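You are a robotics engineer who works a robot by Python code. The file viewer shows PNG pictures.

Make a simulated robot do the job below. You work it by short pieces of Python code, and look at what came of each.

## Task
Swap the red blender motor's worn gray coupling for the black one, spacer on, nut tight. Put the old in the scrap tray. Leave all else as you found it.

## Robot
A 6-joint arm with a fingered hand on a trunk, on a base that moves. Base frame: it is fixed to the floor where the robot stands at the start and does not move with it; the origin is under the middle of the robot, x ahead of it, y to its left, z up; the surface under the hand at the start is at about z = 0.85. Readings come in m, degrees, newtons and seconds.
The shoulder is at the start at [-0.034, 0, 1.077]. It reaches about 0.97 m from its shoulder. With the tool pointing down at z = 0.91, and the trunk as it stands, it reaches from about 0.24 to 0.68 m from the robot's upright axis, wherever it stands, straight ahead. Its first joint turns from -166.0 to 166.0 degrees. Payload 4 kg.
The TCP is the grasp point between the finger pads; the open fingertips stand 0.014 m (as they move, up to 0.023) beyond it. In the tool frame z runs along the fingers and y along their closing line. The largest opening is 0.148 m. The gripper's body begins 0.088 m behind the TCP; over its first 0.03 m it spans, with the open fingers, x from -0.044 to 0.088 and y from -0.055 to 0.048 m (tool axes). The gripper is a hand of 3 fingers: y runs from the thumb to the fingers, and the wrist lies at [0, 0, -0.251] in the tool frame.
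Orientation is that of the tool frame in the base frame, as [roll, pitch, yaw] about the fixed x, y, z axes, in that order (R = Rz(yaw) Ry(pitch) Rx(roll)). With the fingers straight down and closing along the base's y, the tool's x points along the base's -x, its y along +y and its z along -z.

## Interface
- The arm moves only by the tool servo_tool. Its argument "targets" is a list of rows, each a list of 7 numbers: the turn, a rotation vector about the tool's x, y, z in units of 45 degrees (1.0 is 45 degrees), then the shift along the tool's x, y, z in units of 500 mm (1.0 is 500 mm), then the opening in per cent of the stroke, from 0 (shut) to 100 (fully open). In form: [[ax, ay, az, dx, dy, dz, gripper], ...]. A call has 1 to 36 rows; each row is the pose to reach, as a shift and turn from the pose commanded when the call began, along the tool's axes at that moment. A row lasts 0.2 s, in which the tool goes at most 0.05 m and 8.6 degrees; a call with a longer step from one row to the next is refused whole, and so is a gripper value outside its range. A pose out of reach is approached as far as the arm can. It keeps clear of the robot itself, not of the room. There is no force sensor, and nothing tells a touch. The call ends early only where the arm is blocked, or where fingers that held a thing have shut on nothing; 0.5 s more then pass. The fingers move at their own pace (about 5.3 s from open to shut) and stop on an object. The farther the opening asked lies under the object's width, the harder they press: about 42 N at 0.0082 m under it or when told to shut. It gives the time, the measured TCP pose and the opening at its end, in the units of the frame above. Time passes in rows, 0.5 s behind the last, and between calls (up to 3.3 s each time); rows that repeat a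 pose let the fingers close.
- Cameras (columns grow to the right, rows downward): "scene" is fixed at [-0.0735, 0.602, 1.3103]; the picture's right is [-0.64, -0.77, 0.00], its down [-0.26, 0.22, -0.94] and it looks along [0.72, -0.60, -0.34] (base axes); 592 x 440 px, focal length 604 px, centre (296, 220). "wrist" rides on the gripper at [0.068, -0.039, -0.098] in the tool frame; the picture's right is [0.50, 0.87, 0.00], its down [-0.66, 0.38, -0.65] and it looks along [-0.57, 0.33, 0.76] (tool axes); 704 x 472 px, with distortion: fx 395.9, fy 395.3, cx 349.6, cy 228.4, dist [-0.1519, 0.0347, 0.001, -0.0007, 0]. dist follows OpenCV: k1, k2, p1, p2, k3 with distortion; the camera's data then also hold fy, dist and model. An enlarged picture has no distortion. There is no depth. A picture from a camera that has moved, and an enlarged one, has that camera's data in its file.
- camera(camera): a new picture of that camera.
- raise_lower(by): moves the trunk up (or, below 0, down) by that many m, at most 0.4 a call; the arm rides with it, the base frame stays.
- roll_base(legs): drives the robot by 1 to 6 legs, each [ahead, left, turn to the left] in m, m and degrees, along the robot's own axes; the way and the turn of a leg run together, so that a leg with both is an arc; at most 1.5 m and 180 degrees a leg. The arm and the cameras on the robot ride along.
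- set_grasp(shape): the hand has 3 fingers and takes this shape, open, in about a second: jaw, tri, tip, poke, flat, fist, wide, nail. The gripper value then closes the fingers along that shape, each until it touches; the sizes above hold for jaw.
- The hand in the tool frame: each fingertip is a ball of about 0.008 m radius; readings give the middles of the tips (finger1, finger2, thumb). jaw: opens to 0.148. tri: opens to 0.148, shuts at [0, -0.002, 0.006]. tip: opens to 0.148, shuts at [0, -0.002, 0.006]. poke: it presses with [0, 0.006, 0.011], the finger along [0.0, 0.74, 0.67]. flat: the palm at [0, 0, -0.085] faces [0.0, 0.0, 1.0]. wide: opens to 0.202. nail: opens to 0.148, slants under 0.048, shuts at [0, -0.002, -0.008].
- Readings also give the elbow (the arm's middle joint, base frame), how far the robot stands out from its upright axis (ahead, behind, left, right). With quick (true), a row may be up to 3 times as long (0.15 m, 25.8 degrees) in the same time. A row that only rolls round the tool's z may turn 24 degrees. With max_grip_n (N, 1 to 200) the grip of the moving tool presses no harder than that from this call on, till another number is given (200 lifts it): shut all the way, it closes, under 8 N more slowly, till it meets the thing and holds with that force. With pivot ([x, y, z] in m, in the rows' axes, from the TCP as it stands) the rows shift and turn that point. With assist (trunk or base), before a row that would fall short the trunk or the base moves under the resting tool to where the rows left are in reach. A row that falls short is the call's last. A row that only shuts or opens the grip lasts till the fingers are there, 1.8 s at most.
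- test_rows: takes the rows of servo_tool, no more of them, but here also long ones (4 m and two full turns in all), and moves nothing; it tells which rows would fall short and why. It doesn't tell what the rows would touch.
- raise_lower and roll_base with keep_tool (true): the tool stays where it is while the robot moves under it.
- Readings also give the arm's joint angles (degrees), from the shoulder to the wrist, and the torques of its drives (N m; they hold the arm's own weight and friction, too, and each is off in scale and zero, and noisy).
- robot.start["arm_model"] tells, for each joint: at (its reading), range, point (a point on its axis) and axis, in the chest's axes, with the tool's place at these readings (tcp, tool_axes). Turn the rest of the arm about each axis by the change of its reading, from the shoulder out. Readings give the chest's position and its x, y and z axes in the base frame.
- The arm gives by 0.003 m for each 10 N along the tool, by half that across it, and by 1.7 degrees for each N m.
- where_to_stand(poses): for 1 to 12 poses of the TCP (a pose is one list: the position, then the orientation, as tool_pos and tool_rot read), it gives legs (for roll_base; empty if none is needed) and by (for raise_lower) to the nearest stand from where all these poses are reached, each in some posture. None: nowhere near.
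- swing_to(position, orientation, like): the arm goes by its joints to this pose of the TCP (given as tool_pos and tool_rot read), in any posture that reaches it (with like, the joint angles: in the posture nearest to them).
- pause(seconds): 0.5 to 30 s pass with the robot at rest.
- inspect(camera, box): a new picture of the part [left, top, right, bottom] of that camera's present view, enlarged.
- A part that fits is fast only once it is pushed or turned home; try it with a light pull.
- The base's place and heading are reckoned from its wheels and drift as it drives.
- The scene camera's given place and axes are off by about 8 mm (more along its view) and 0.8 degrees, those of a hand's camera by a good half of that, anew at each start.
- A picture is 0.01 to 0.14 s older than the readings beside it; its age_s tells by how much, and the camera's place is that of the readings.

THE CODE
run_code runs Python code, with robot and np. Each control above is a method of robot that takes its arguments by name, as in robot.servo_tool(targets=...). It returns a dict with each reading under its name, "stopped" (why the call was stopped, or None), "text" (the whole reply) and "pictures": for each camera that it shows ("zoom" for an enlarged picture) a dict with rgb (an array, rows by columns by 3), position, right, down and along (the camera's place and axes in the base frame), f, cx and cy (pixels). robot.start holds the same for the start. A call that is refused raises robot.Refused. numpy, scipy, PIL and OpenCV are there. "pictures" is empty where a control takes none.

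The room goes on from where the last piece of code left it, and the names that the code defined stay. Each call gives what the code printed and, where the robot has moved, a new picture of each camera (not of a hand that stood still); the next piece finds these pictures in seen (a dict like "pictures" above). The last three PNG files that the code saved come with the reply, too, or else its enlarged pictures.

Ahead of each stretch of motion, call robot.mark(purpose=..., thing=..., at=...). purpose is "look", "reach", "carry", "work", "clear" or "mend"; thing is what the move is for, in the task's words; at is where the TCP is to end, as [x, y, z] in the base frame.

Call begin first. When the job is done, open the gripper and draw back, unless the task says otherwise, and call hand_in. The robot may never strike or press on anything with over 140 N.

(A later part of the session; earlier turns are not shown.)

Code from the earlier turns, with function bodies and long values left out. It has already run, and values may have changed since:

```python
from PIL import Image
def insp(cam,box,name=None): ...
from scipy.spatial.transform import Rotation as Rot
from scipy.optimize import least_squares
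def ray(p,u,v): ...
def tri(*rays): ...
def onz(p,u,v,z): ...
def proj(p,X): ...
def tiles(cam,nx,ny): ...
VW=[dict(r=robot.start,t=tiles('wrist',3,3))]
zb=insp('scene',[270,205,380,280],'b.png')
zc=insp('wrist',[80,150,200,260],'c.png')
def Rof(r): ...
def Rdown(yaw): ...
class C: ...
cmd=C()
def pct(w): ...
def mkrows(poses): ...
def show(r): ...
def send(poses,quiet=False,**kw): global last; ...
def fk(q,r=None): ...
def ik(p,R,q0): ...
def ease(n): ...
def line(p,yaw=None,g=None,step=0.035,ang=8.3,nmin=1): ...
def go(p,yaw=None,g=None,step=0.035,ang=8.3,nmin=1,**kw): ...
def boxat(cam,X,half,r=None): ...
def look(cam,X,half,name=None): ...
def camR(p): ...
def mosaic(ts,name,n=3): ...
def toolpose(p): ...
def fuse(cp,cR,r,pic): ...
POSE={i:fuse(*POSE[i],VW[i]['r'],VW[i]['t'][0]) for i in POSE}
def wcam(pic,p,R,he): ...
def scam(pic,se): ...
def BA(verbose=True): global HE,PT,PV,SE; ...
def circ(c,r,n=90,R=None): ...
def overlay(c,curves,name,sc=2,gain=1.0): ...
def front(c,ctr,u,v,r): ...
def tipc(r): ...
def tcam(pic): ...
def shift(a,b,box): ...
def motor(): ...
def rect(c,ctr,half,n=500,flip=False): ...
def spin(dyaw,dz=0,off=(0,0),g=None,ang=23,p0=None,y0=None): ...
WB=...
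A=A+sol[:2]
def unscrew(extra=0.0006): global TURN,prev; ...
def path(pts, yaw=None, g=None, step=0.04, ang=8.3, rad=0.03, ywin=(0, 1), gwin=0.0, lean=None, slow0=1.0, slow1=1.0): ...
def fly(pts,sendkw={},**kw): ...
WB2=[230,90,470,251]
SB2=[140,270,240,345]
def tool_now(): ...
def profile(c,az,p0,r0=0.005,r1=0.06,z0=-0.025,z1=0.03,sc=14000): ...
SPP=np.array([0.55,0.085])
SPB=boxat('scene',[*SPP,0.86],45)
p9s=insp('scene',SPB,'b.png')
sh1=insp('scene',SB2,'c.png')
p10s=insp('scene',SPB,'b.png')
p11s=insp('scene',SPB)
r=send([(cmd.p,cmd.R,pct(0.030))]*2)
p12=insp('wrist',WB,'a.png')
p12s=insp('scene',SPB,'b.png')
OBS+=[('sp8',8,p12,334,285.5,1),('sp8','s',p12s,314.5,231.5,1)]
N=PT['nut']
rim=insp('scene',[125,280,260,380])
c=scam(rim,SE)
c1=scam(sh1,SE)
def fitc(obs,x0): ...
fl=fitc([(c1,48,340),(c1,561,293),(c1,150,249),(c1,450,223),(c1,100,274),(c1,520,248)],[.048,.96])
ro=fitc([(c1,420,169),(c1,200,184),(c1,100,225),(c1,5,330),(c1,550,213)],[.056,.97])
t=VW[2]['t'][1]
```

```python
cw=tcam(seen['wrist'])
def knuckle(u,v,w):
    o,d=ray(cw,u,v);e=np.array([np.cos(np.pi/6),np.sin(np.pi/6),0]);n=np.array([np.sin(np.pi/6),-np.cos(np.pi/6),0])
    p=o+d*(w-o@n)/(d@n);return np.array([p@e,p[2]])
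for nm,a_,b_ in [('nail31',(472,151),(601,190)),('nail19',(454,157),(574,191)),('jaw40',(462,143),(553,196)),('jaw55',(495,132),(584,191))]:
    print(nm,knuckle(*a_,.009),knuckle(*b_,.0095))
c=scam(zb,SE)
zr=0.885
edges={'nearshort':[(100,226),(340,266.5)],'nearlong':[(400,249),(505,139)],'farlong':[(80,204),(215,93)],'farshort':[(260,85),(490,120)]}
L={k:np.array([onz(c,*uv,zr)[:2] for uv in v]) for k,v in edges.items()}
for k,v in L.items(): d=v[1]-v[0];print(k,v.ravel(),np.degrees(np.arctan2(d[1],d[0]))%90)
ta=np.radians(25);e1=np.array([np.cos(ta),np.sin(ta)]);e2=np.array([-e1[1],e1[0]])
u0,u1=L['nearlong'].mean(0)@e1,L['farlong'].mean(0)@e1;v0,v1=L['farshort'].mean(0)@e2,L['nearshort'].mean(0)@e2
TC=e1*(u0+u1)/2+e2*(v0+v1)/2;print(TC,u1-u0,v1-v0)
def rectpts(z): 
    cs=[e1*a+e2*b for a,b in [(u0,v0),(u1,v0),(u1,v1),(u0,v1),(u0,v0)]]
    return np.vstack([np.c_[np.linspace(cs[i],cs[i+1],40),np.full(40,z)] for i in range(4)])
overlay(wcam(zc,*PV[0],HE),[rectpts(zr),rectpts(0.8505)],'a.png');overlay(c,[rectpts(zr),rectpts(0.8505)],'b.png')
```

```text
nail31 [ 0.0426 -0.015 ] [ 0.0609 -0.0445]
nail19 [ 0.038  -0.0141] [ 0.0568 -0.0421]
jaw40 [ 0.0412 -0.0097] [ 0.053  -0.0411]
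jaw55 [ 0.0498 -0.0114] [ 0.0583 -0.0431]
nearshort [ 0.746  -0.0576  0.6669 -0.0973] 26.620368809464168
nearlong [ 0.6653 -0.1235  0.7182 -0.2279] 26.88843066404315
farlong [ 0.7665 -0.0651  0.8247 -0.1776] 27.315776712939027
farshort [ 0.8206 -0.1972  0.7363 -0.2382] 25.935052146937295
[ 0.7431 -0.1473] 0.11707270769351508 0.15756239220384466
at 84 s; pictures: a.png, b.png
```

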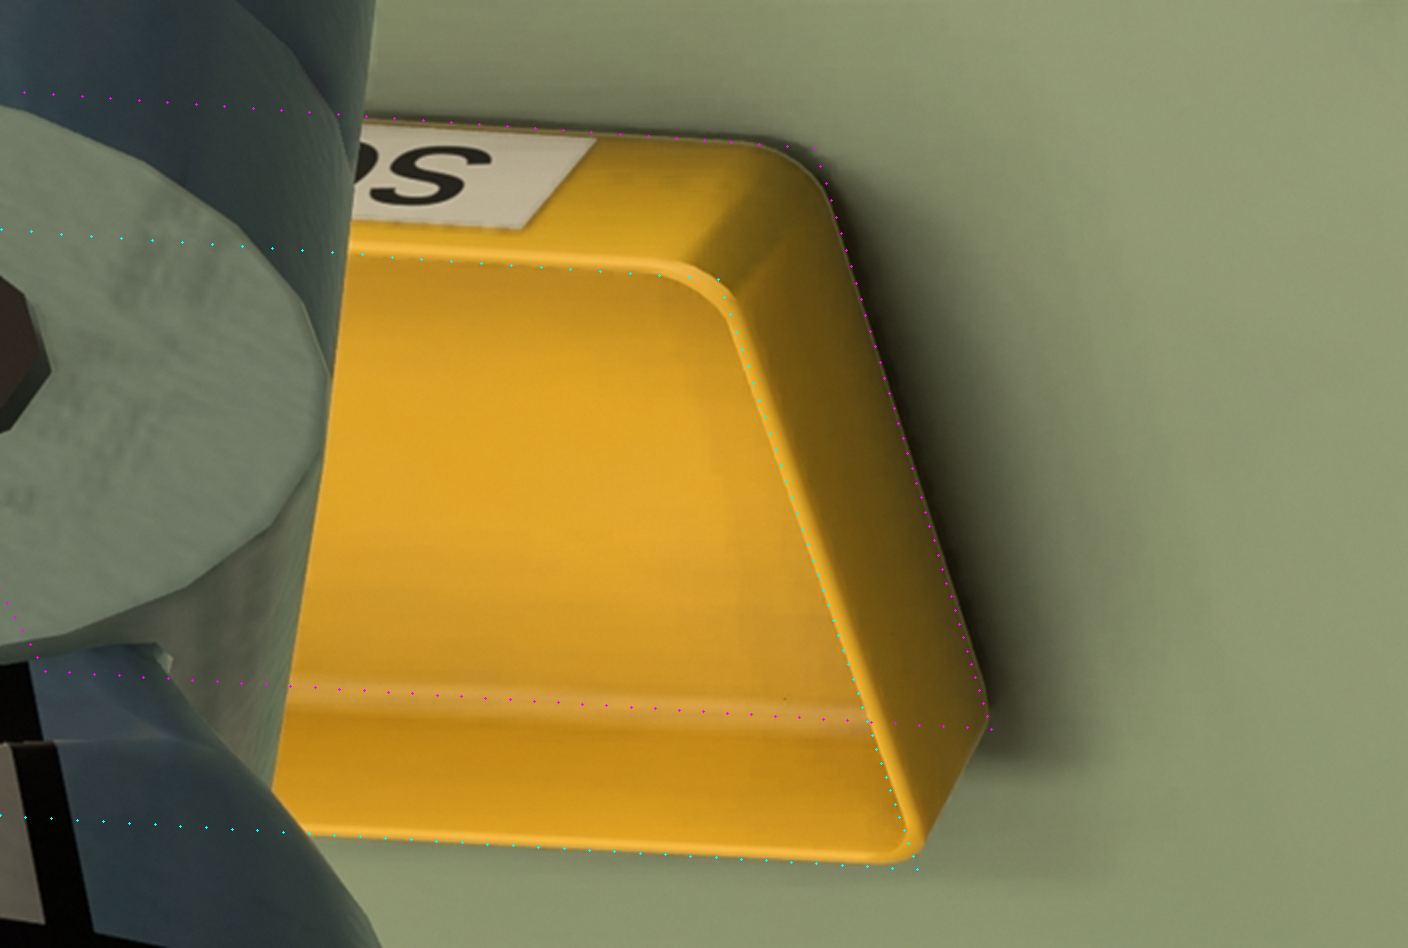

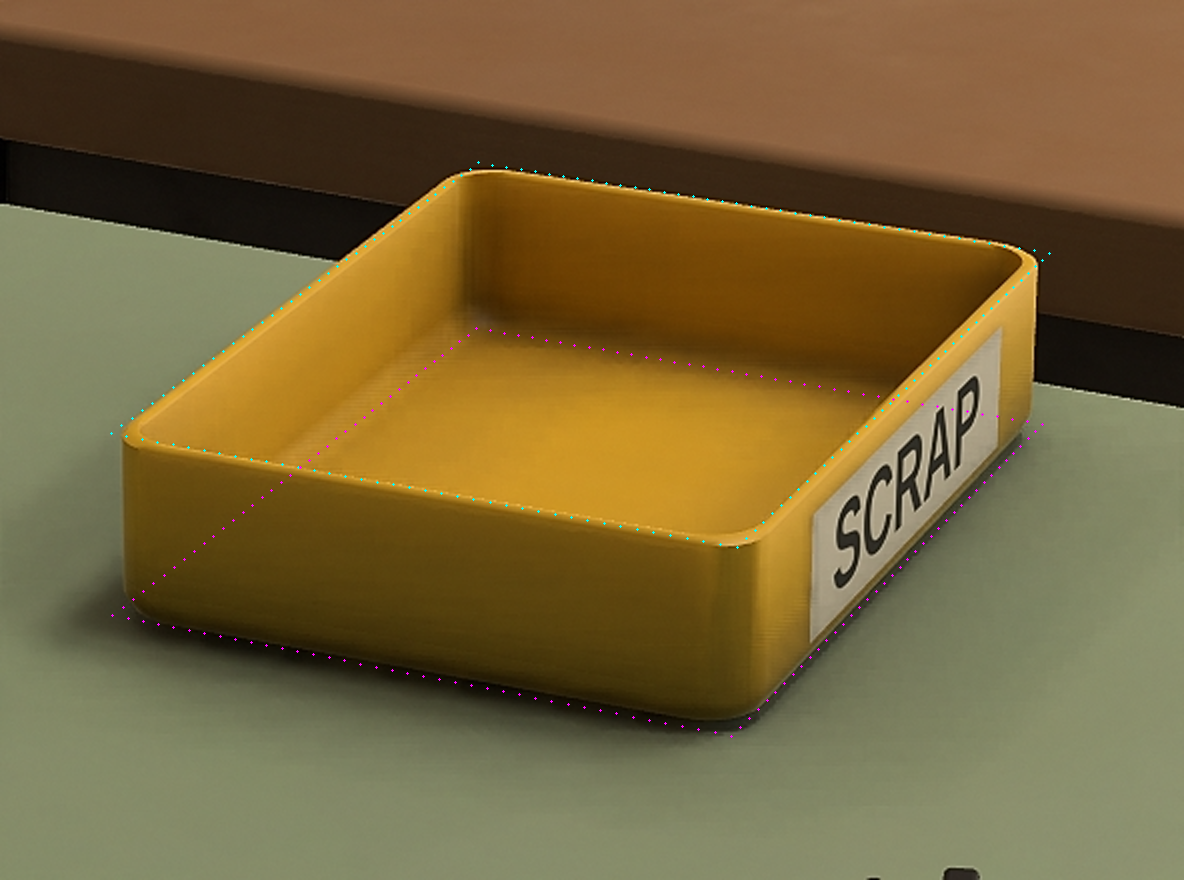

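```python
from scipy.optimize import minimize
ta=np.radians(26.5);e1=np.array([np.cos(ta),np.sin(ta)]);e2=np.array([-e1[1],e1[0]])
FM={'nail':[(0.0318,-0.008),(0.051,-0.015),(0.066,-0.047),(0.04,-0.088)],'jaw':[(0.032,0.006),(0.046,-0.0105),(0.056,-0.042),(0.04,-0.088)]}
def fpts(mode):
    P=np.array(FM[mode]);Q=np.vstack([np.linspace(P[i],P[i+1],8) for i in range(3)])
    return np.vstack([np.c_[Q[:,0]*np.cos(a),Q[:,0]*np.sin(a),Q[:,1]] for a in np.radians([30,150,270])])
def trayclear(P,rad):
    u=np.abs((P[:,:2]-TC)@e1)-0.0585;v=np.abs((P[:,:2]-TC)@e2)-0.0788
    dh=np.abs(np.where((u>0)&(v>0),np.hypot(u,v),np.maximum(u,v)))
    return np.hypot(dh,np.maximum(P[:,2]-0.8845,0))-0.0012-rad
def leanR(lx,ly,yaw): return Rot.from_rotvec([lx,ly,0],degrees=True)*Rdown(yaw)
SH=np.array([-0.034,0,1.077])
for mode,cb in [('nail',-0.001),('jaw',0.011)]:
    F=fpts(mode);CP=circ([0,0,cb],.022,24)
    for yaw in range(-130,-251,-15):
        def con(x):
            R=leanR(x[3]*100,x[4]*100,yaw);P=x[:3]+R.apply(F)
            return np.r_[trayclear(P,0.0105)-0.003,P[:,2]-0.009-0.854,(x[:3]+R.apply(CP))[:,2]-0.854,0.70-np.linalg.norm(x[:3]+R.apply([0,0,-.251])-SH)]
        obj=lambda x:(x[:3]+leanR(x[3]*100,x[4]*100,yaw).apply([0,0,cb]))[2]
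        s=minimize(obj,[*TC,0.90,-.05,-.22],constraints=dict(type='ineq',fun=con),method='SLSQP',bounds=[(.71,.78),(-.19,-.11),(.85,.95),(-.4,.4),(-.45,.1)])
        print(mode,yaw,s.x,round(s.fun-0.853,4),s.success)
```

```text
nail -130 [ 0.751  -0.1191  0.8803 -0.0602 -0.2158] 0.0282 True
nail -145 [ 0.78 -0.11  0.85  0.4  -0.45] -0.0025 False
nail -160 [ 0.78 -0.19  0.85  0.4  -0.45] -0.0025 False
nail -175 [ 0.71   -0.1215  0.8922  0.2313 -0.1905] 0.04 True
nail -190 [ 0.7534 -0.1396  0.8634  0.0949 -0.2635] 0.0113 True
nail -205 [ 0.7613 -0.1491  0.8652 -0.0343 -0.2562] 0.0131 True
nail -220 [ 0.7696 -0.1501  0.8665 -0.1117 -0.2651] 0.0144 True
nail -235 [ 0.7729 -0.1477  0.8682 -0.1889 -0.266 ] 0.016 True
nail -250 [ 0.751  -0.1191  0.8803 -0.0602 -0.2158] 0.0282 True
jaw -130 [ 0.7464 -0.1302  0.8753 -0.1653 -0.1969] 0.0124 True
jaw -145 [ 0.737  -0.1211  0.8768 -0.1813 -0.1719] 0.0139 True
jaw -160 [ 0.731  -0.1181  0.8783 -0.0047 -0.176 ] 0.0148 True
jaw -175 [ 0.7295 -0.125   0.8754  0.1482 -0.2117] 0.0125 True
jaw -190 [ 0.7294 -0.1345  0.8743  0.0712 -0.1957] 0.011 True
jaw -205 [ 0.7403 -0.1356  0.8744  0.0184 -0.21  ] 0.0111 True
jaw -220 [ 0.747  -0.135   0.8745 -0.0379 -0.2148] 0.0113 True
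jaw -235 [ 0.7489 -0.1329  0.8748 -0.0978 -0.2098] 0.0117 True
jaw -250 [ 0.7464 -0.1302  0.8753 -0.1653 -0.1969] 0.0124 True
at 84 s; pictures: none, as the robot has not moved
```

```python
SP_T=dict(cmd=cmd.p.copy(),yaw=cmd.yaw)
robot.mark(purpose='reach',thing='gray coupling',at=[*A,0.9645])
r=fly([[*SPP,0.95],[0.533,0.15,1.04],[*A,1.045],[*A,0.99]],yaw=-135,g=pct(0.0475),gwin=0.15,step=0.04)
c1=insp('wrist',WB2,'a.png');c1s=insp('scene',[120,255,260,359],'b.png');c1z=insp('wrist',[286,160,403,239],'c.png');POSE[9]=fuse(cmd.p,cmd.R,r,c1);C1=(cmd.p.copy(),cmd.R)
```

```text
{'stopped': None, 'time': 87.6, 'tool_pos': [0.4698, 0.3035, 0.9883], 'tool_rot': [180.0, 0.0, -134.9], 'grip_width': 0.0474}
  tips [[0.0269, 0.0147, -0.0079], [-0.0264, 0.0143, -0.0077], [0.0006, -0.0322, -0.0076]]
  q [-32.7, 29.6, 0.0, 77.1, -5.7, 65.3, -100.4] tau [-1.69, -20.84, 0.49, -7.33, -0.01, -0.23, 0.06]
at 88 s; pictures: scene, wrist, a.png, b.png, c.png
```

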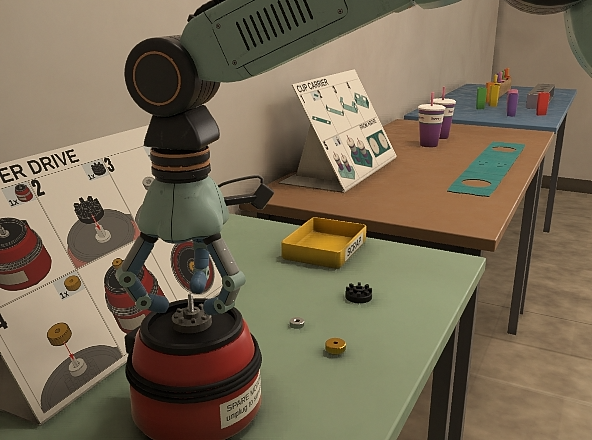

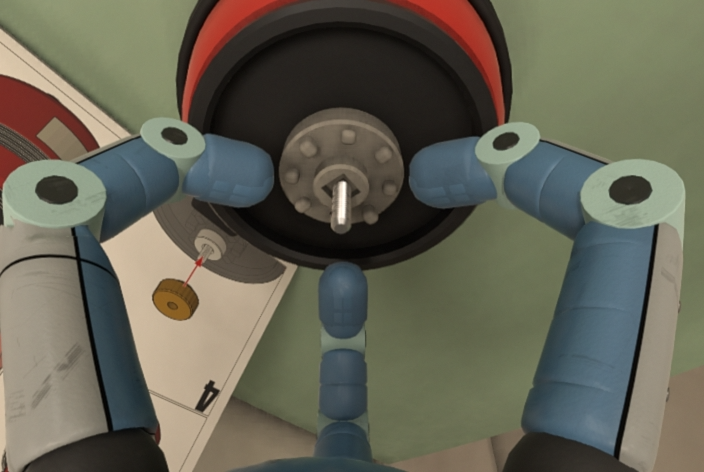

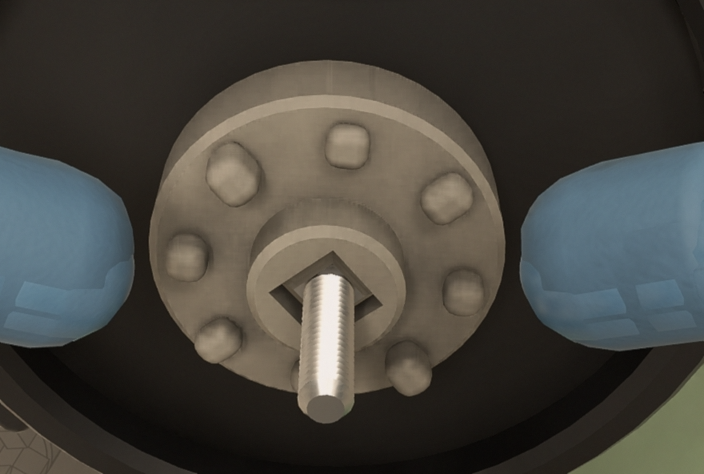

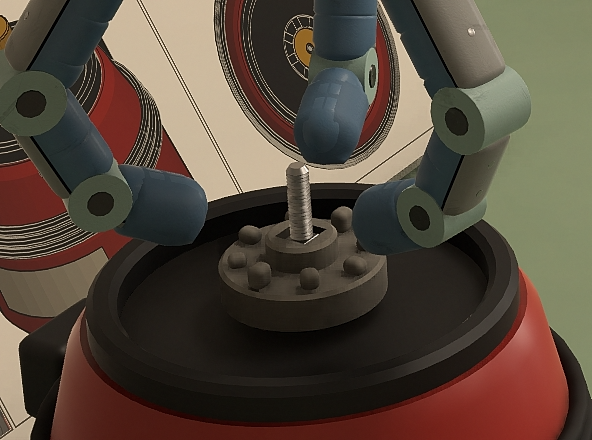

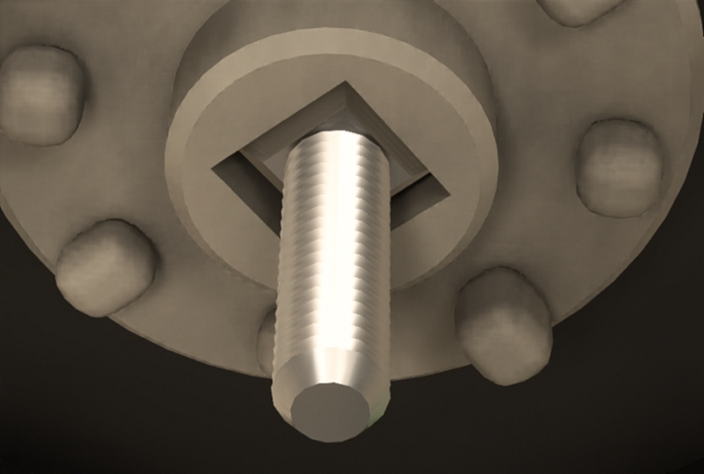

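```python
ps,y=line([*A,0.9648],step=0.008,nmin=4);ps+=[(ps[-1][0],ps[-1][1],0)]
r=send(ps,max_grip_n=10);print(tipc(r))
c2=insp('wrist',[230,160,470,321],'c.png');c2s=insp('scene',SB2)
robot.mark(purpose='carry',thing='gray coupling',at=[0.755,-0.142,0.865])
r=go([*A,0.975],step=0.004,nmin=4);print(tipc(r))
WB3=[230,160,470,321]
c3=insp('wrist',WB3,'a.png');c3s=insp('scene',SB2,'b.png');print(motor())
```

```text
{'stopped': None, 'time': 90.0, 'tool_pos': [0.4704, 0.3021, 0.9649], 'tool_rot': [-179.9, 0.1, -134.9], 'grip_width': 0.0376}
  tips [[0.0229, 0.0138, -0.0089], [-0.0216, 0.0129, -0.0094], [-0.0001, -0.0271, -0.0083]]
  q [-32.5, 31.0, 0.0, 78.8, -5.8, 62.1, -100.3] tau [-1.8, -20.74, 0.54, -7.46, -0.07, -0.19, 0.14]
(array([ 0.9355, -0.7653, 26.355 ]), np.float64(-8.866666666666667))
{'stopped': None, 'time': 91.3, 'tool_pos': [0.4711, 0.3023, 0.9748], 'tool_rot': [-179.9, 0.1, -134.9], 'grip_width': 0.0369}
  tips [[0.0232, 0.013, -0.0078], [-0.0221, 0.0142, -0.008], [-0.0001, -0.0271, -0.0083]]
  q [-32.5, 30.4, 0.0, 78.1, -5.8, 63.4, -100.4] tau [-1.71, -20.53, 0.48, -7.45, -0.03, -0.25, 0.14]
(array([ 0.178 , -0.4423, 26.6591]), np.float64(-8.033333333333335))
(np.float32(0.01), np.float32(0.0), 0.998)
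at 91 s; pictures: scene, wrist, c.png, a.png, b.png
```

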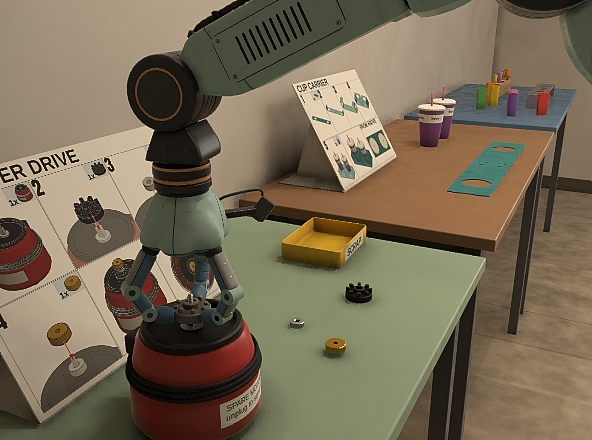

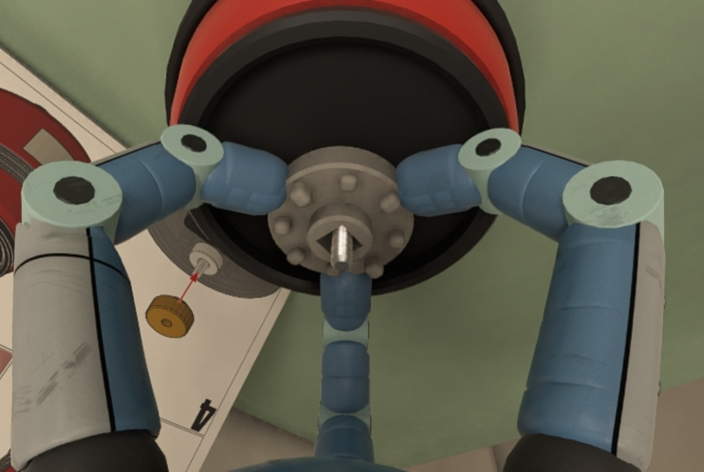

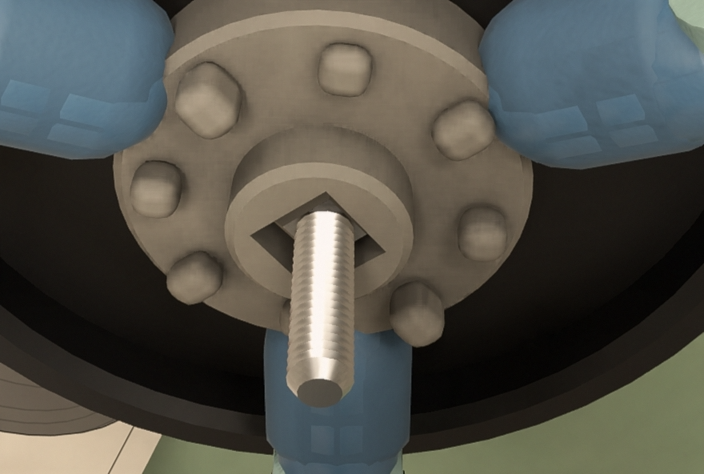

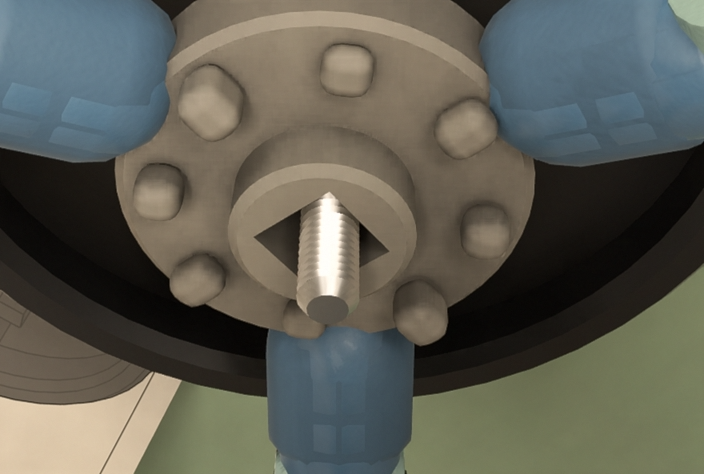

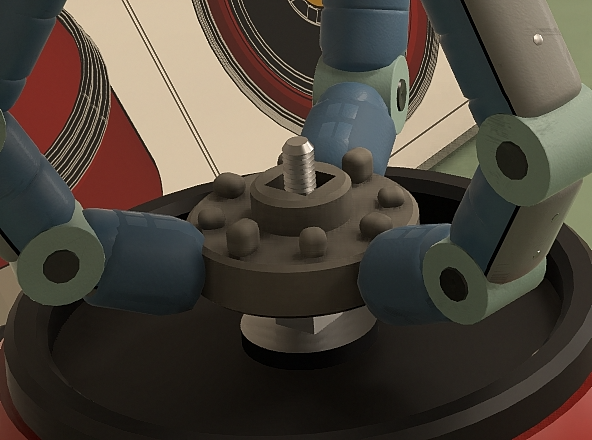

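```python
def pathR(pts,R1,g=None,step=0.04,ywin=(0,1),gwin=0,rad=0.03):
    rv=(R1*cmd.R.inv()).as_rotvec();ang=np.degrees(np.linalg.norm(rv))
    ps,_=path(pts,yaw=cmd.yaw+ang,g=g,step=step,ywin=ywin,gwin=gwin,rad=rad);n=len(ps)
    t=np.arange(1,n+1)/n;w=np.clip((t-ywin[0])/(ywin[1]-ywin[0]),0,1);w=0.6*w+0.4*(3*w*w-2*w**3)
    return [(p,Rot.from_rotvec(rv*wi)*cmd.R,gg) for (p,_,gg),wi in zip(ps,w)]
RT=leanR(6,-26.5,-194);TP=np.array([0.756,-0.143,0.865])
F=fpts('nail')
for dz in (0,0.01,0.02,0.04):
    P=TP+[0,0,dz]+RT.apply(F);print(dz,trayclear(P,0.0105).reshape(3,-1).min(1),P[:,2].min()-0.009,(TP+RT.apply(circ([0,0,-.001],.022)))[:,2].min())
ps=pathR([[*A,1.06],[0.70,-0.06,1.0],TP+[0,0,0.10],TP+[0,0,0.045]],RT,step=0.035,ywin=(0.2,0.8))
print(len(ps),robot.test_rows(targets=mkrows(ps+[(TP,RT,0)]))['text'])
```

```text
0 [0.0038 0.005  0.0027] 0.8551568754804791 0.8558471930319924
0.01 [0.0091 0.0118 0.0094] 0.8651568754804791 0.8558471930319924
0.02 [0.0149 0.0186 0.0162] 0.8751568754804792 0.8558471930319924
0.04 [0.0264 0.0352 0.0296] 0.8951568754804792 0.8558471930319924
29 every row is in reach
fingertips at the last pose, as now bent (base frame): [[0.735, -0.126, 0.865], [0.775, -0.137, 0.883], [0.747, -0.171, 0.866]]
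at 91 s; pictures: scene, wrist
```

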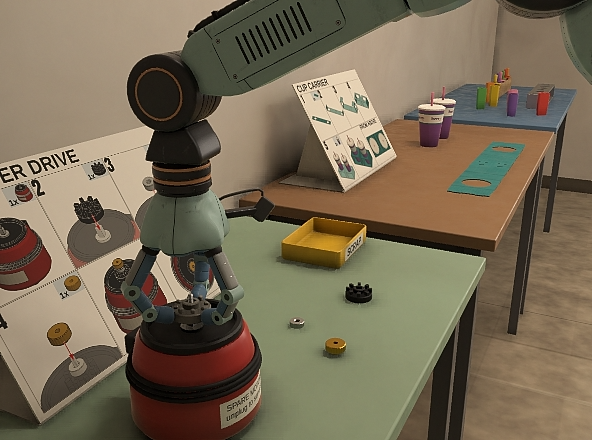

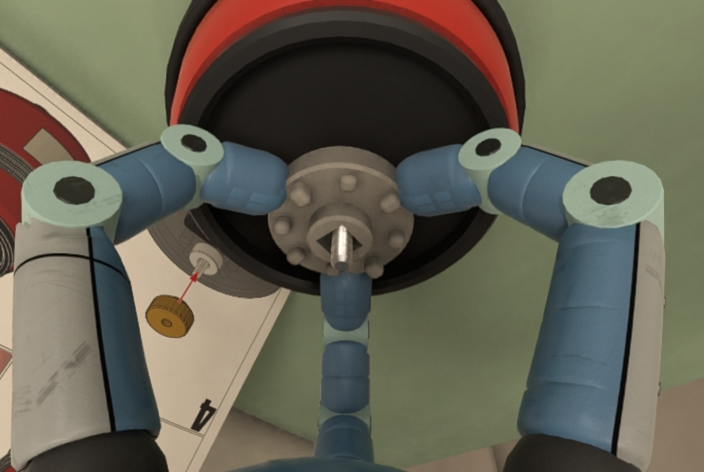

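```python
r=send(ps)
t1=insp('scene',[270,185,390,275],'a.png');sh2=insp('scene',SB2,'c.png')
w=robot.camera(camera='wrist')['pictures']['wrist']
def rectpts(z):
    cs=[TC+e1*a*0.0585+e2*b*0.0788 for a,b in [(-1,-1),(1,-1),(1,1),(-1,1),(-1,-1)]]
    return np.vstack([np.c_[np.linspace(cs[i],cs[i+1],60),np.full(60,z)] for i in range(4)])
overlay(wcam(w,*fuse(r['tool_pos'],0,r,w),HE),[rectpts(0.885),rectpts(0.853)],'b.png');print(cmd.p,cmd.R.as_euler('xyz',degrees=True),r['chest position'])
```

```text
{'stopped': None, 'time': 97.6, 'tool_pos': [0.7552, -0.1439, 0.9102], 'tool_rot': [167.2, 24.2, 163.1], 'grip_width': 0.037}
  tips [[0.0222, 0.0124, -0.0082], [-0.0221, 0.0142, -0.008], [0.0004, -0.026, -0.0088]]
  q [14.3, 56.7, 0.0, 40.9, 18.3, 49.7, -98.5] tau [0.6, -26.13, 0.4, -8.07, 0.2, -0.67, 0.05]
[ 0.756 -0.143  0.91 ] [166.988   24.0633 163.2153] [-0.0636, -0.0001, 1.0817]
at 98 s; pictures: scene, wrist, a.png, c.png, b.png
```

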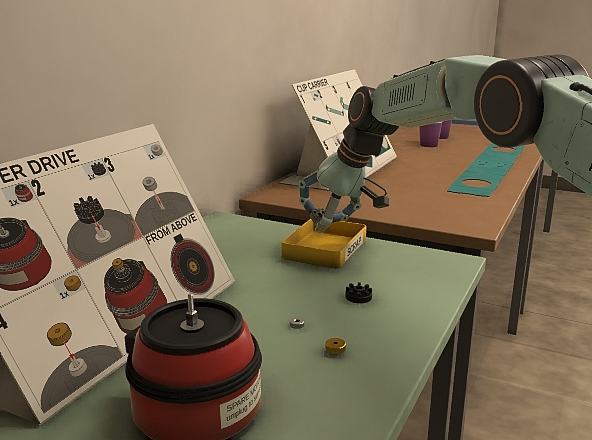

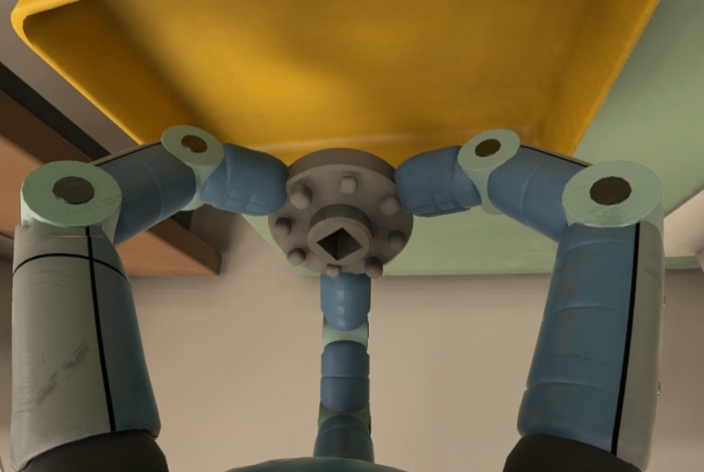

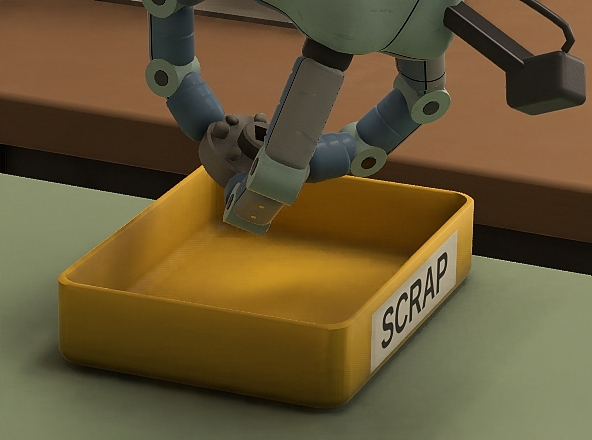

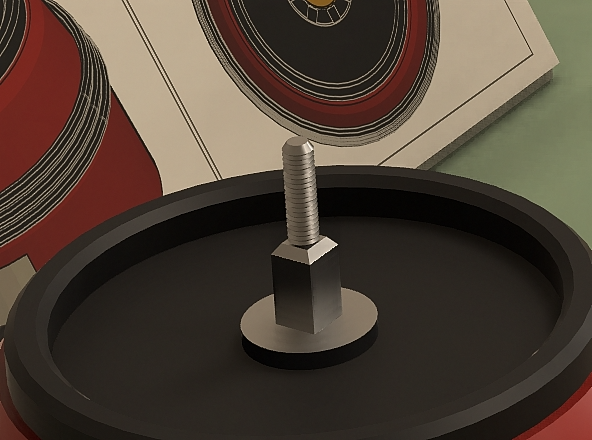

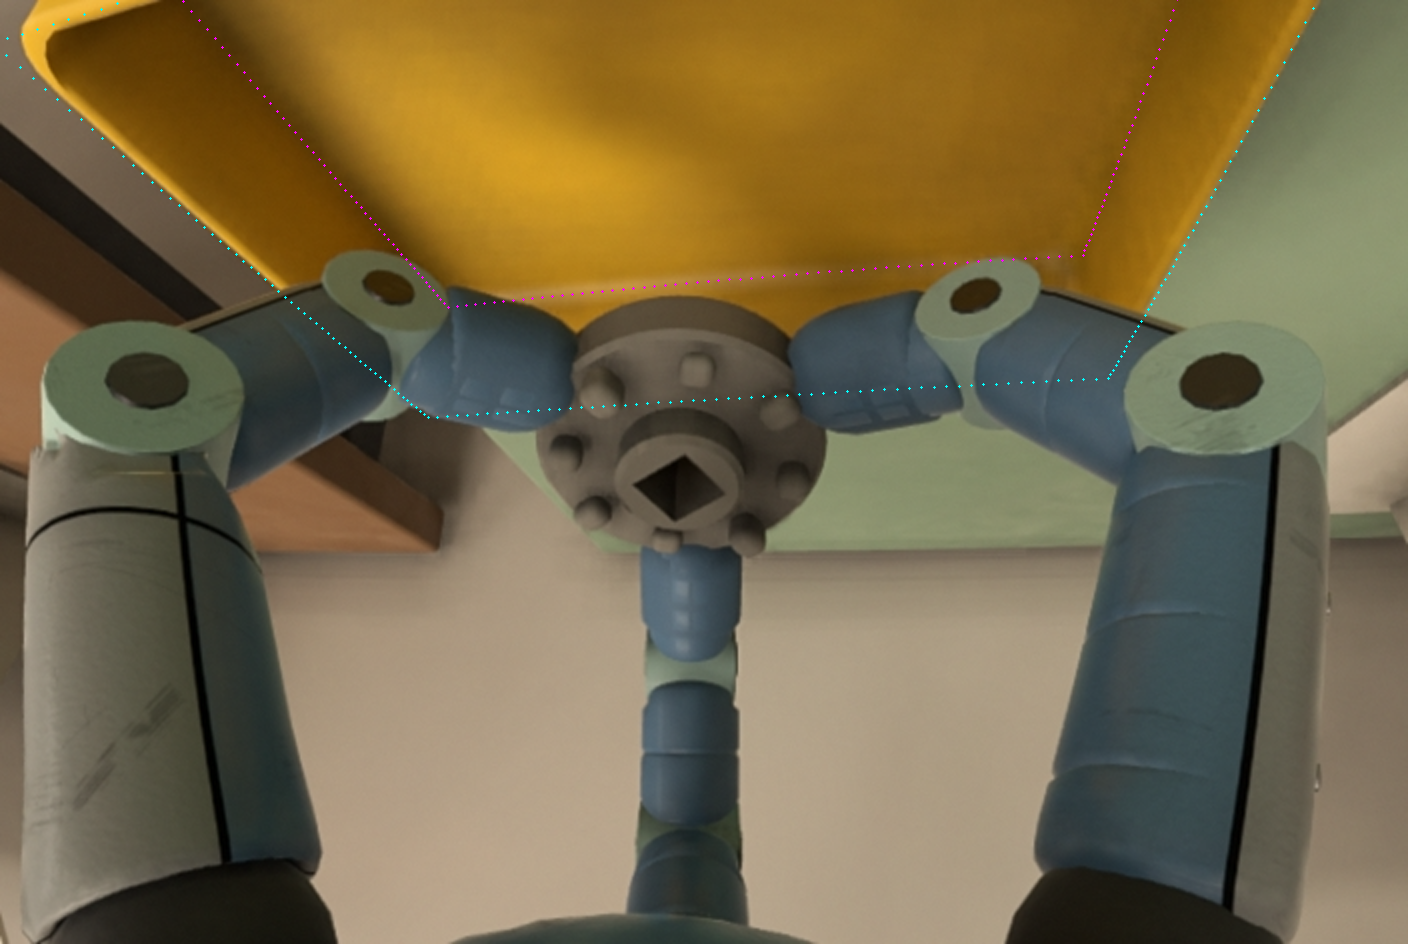

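```python
TP2=TP+[-0.0005,0.0018,-0.0005]
ps=[(cmd.p+(TP2-cmd.p)*t,cmd.R,cmd.g) for t in ease(7)]
r=send(ps)
t2=insp('scene',[270,185,390,275],'c.png')
robot.mark(purpose='clear',thing='gray coupling',at=[float(x) for x in TP2+[0,0,0.06]])
r=send([(cmd.p,cmd.R,pct(0.048))]*2)
t3=insp('scene',[270,185,390,275],'a.png');print(shift(t1,t3,(330,290,420,400)))
```

```text
{'stopped': None, 'time': 99.3, 'tool_pos': [0.7565, -0.1419, 0.8648], 'tool_rot': [167.2, 24.1, 163.1], 'grip_width': 0.037}
  tips [[0.0222, 0.0124, -0.0082], [-0.0221, 0.0142, -0.008], [0.0004, -0.026, -0.0088]]
  q [14.0, 59.4, 0.0, 42.8, 19.5, 45.3, -100.1] tau [0.65, -26.02, 0.28, -8.66, 0.12, -0.5, 0.14]
{'stopped': None, 'time': 100.4, 'tool_pos': [0.7565, -0.142, 0.8651], 'tool_rot': [167.2, 24.2, 163.1], 'grip_width': 0.0479}
  tips [[0.0272, 0.0154, -0.008], [-0.0277, 0.0159, -0.0078], [0.0009, -0.032, -0.0079]]
  q [14.0, 59.4, 0.0, 42.8, 19.5, 45.3, -100.1] tau [0.84, -25.95, 0.35, -8.21, 0.16, -0.53, 0.1]
(np.float32(0.1), np.float32(0.21), 0.878)
at 100 s; pictures: scene, wrist, c.png, a.png
```

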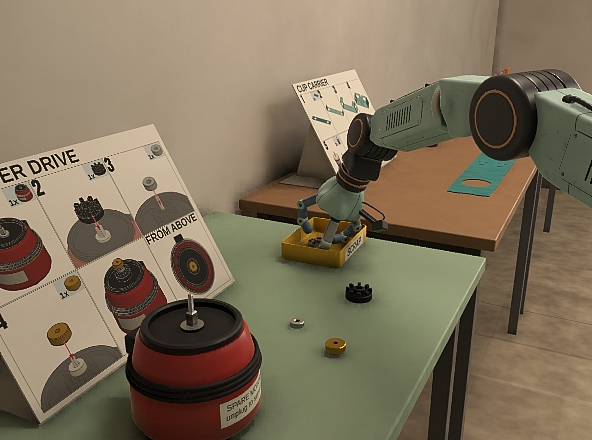

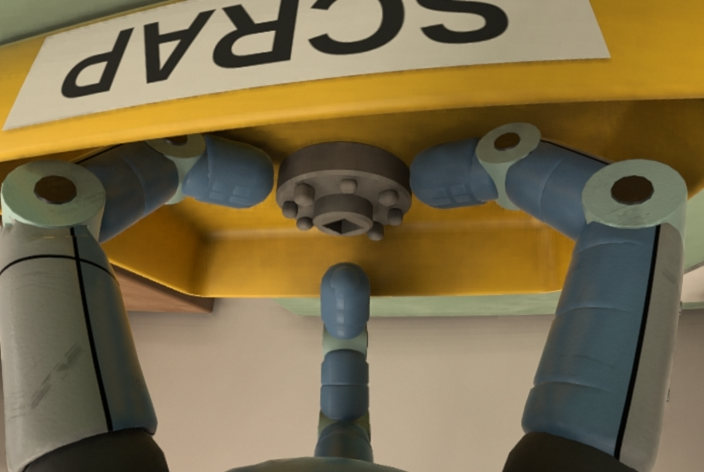

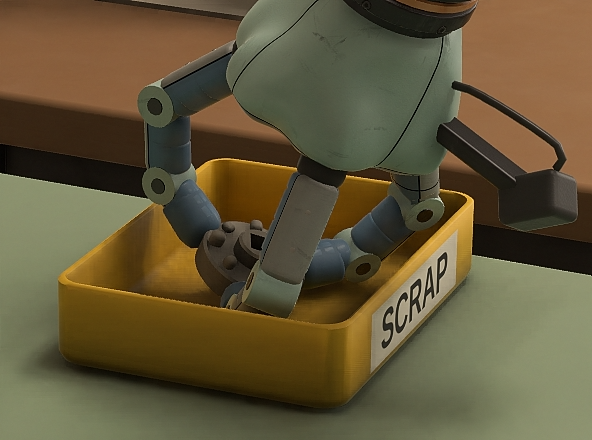

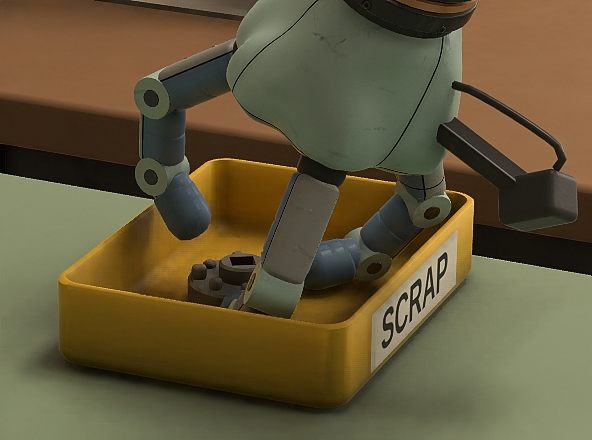

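```python
N=PT['nut'];c=scam(sh2,SE)
def sqp(ctr,s,a,k): return np.r_[ctr[:2]+s/np.sqrt(2)*np.array([np.cos(np.radians(a+45+90*k)),np.sin(np.radians(a+45+90*k))]),ctr[2]]
def f(x):
    res=[]
    for z,uvs in [(x[2],[(271.5,253),(309,264),(338,245.5)]),(x[3],[(276,322),(314,334),(342,315)])]:
        for k,uv in enumerate(uvs): res+=list(proj(c,sqp(np.r_[N[:2],z],x[0],x[1],k))[0]-uv)
    return res
s=least_squares(f,[.009,22,.979,.965],x_scale=[.001,1,.001,.001]);print(s.x,s.fun.round(1));SQ=s.x
def sqc(ctr,s,a): return np.vstack([np.linspace(sqp(ctr,s,a,k),sqp(ctr,s,a,k+1),14) for k in range(4)])
overlay(c,[sqc(np.r_[N[:2],z],SQ[0],SQ[1]) for z in SQ[2:]],'a.png',sc=5,gain=1.3);Image.open('a.png').crop((1150,1080,1950,1780)).save('a.png')
cw=wcam(c1z,*POSE[9],HE)
P=[onz(cw,u,v,0.9825) for u,v in [(211,167),(346,81),(451,195)]]
for i in range(2): d=P[i+1]-P[i];print('gray hole',np.linalg.norm(d),np.degrees(np.arctan2(d[1],d[0]))%90)
```

```text
[ 0.0089 22.8195  0.9794  0.9643] [-1.1  0.8 -0.8  0.4 -1.5 -1.  -0.9  1.3 -1.3  0.2 -1.3 -1.3]
gray hole 0.009425672891863336 21.876042092105564
gray hole 0.00953462038889177 22.536160517676578
at 100 s; pictures: a.png
```

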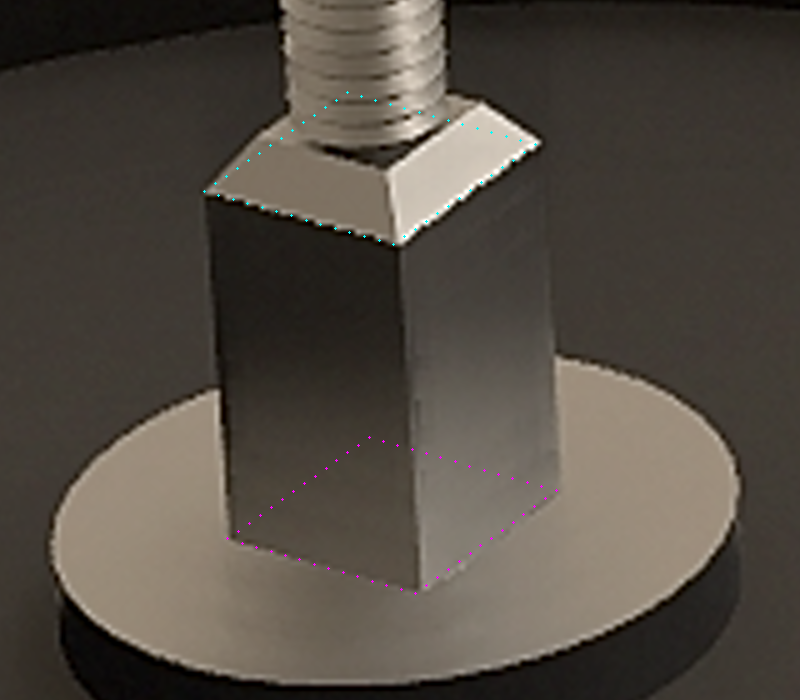

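```python
BP=np.array([0.5540,-0.0506])
robot.mark(purpose='reach',thing='black coupling',at=[*BP,0.8505])
ps=pathR([cmd.p+[0,0,0.095],[*BP,0.955],[*BP,0.878]],Rdown(-194),step=0.035,ywin=(0.3,0.9),g=pct(0.0478),rad=0.04)
print(robot.test_rows(targets=mkrows(ps))['text'])
r=send(ps);cmd.yaw=-194
b1=insp('wrist',WB2,'a.png');b1z=look('wrist',[*BP,0.867],59,'b.png');BB=[312,258,406,328];b1s=insp('scene',BB,'c.png');POSE[10]=fuse(cmd.p,cmd.R,r,b1)
```

```text
every row is in reach
fingertips at the last pose, as now bent (base frame): [[0.532, -0.029, 0.885], [0.584, -0.042, 0.885], [0.547, -0.082, 0.885]]
{'stopped': None, 'time': 104.1, 'tool_pos': [0.5541, -0.0518, 0.8767], 'tool_rot': [-179.8, 0.4, 165.9], 'grip_width': 0.0483}
  tips [[0.0272, 0.0154, -0.008], [-0.0282, 0.016, -0.0084], [0.0009, -0.032, -0.0079]]
  q [5.1, 36.2, 0.0, 82.6, 0.9, 51.5, -81.5] tau [0.15, -21.41, 0.32, -6.65, -0.04, -0.24, 0.12]
at 104 s; pictures: scene, wrist, a.png, b.png, c.png
```

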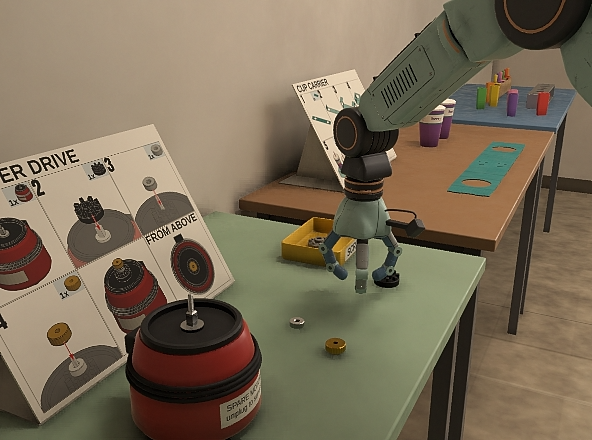

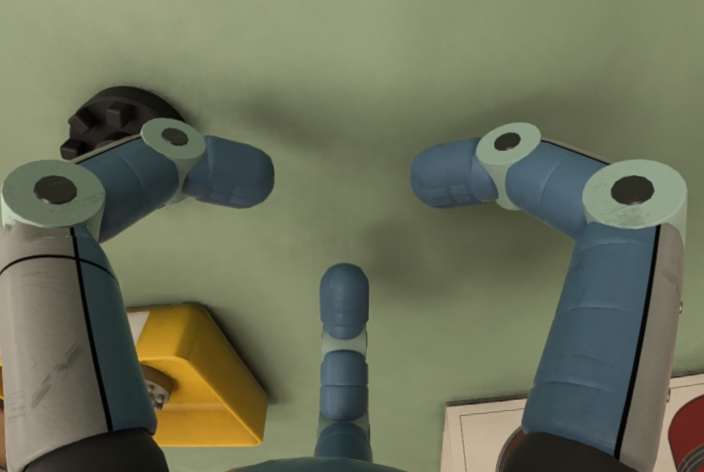

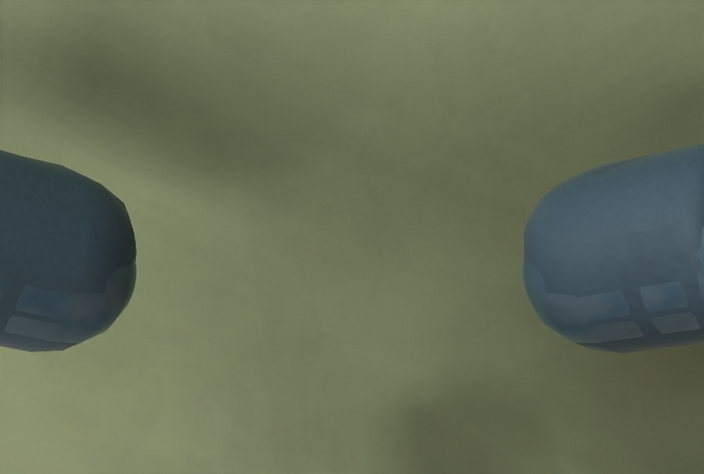

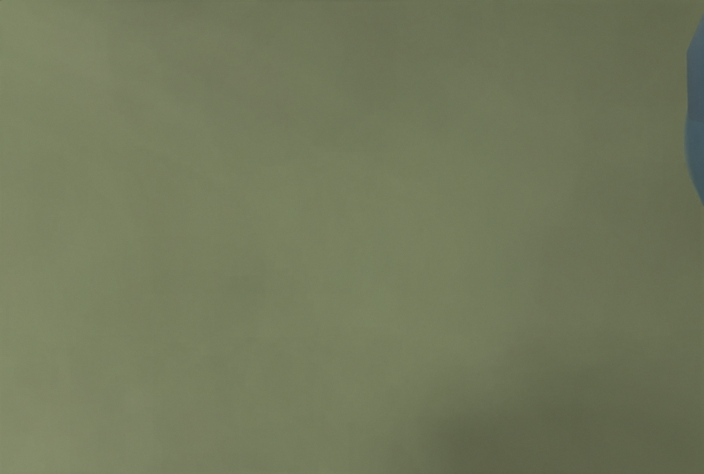

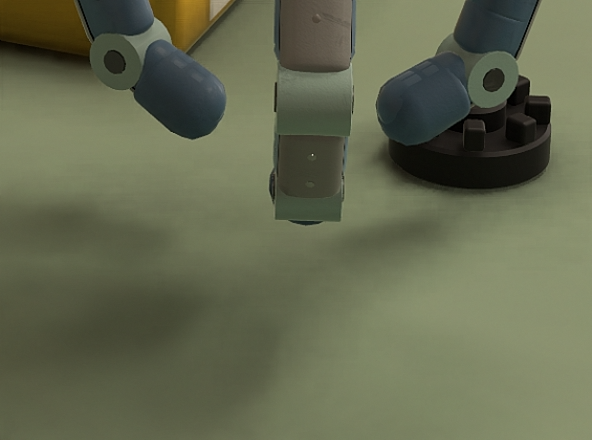

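```python
b2s=insp('scene',[345,248,425,308]);b2=insp('wrist',[40,70,220,190])
c=scam(b1s,SE);p=onz(c,469,188,0.8505);d=p-c['position'];d[2]=0;B2=p+d/np.linalg.norm(d)*0.0217;print(B2)
t=onz(c,474.5,123,0.8672);print(t-B2,np.degrees(np.arctan2(*(t-B2)[1::-1])))
cur=[circ(B2+[0,0,dz],r) for dz,r in [(0,.022),(.0092,.022),(.017,.0087),(.017,.0205)]]
overlay(scam(b2s,SE),cur,'a.png',gain=1.6);overlay(wcam(b2,*POSE[10],HE),cur,'b.png',gain=1.6)
low=min((p+R.apply(F))[:,2].min()-0.009 for p,R,g in ps[5:]);print('lowest finger point on the way',low)
print('motor',motor(),'tray',shift(t1,insp('scene',[270,185,390,275]),(55,280,200,380)))
full=insp('scene',[250,200,450,370],'c.png')
```

```text
[ 0.5649 -0.1305  0.8505]
[-0.0108  0.0117  0.0167] 132.7808662714347
lowest finger point on the way 0.877
motor (np.float32(0.01), np.float32(0.0), 0.998) tray (np.float32(-12.01), np.float32(-2.11), 0.909)
at 104 s; pictures: a.png, b.png, c.png
```

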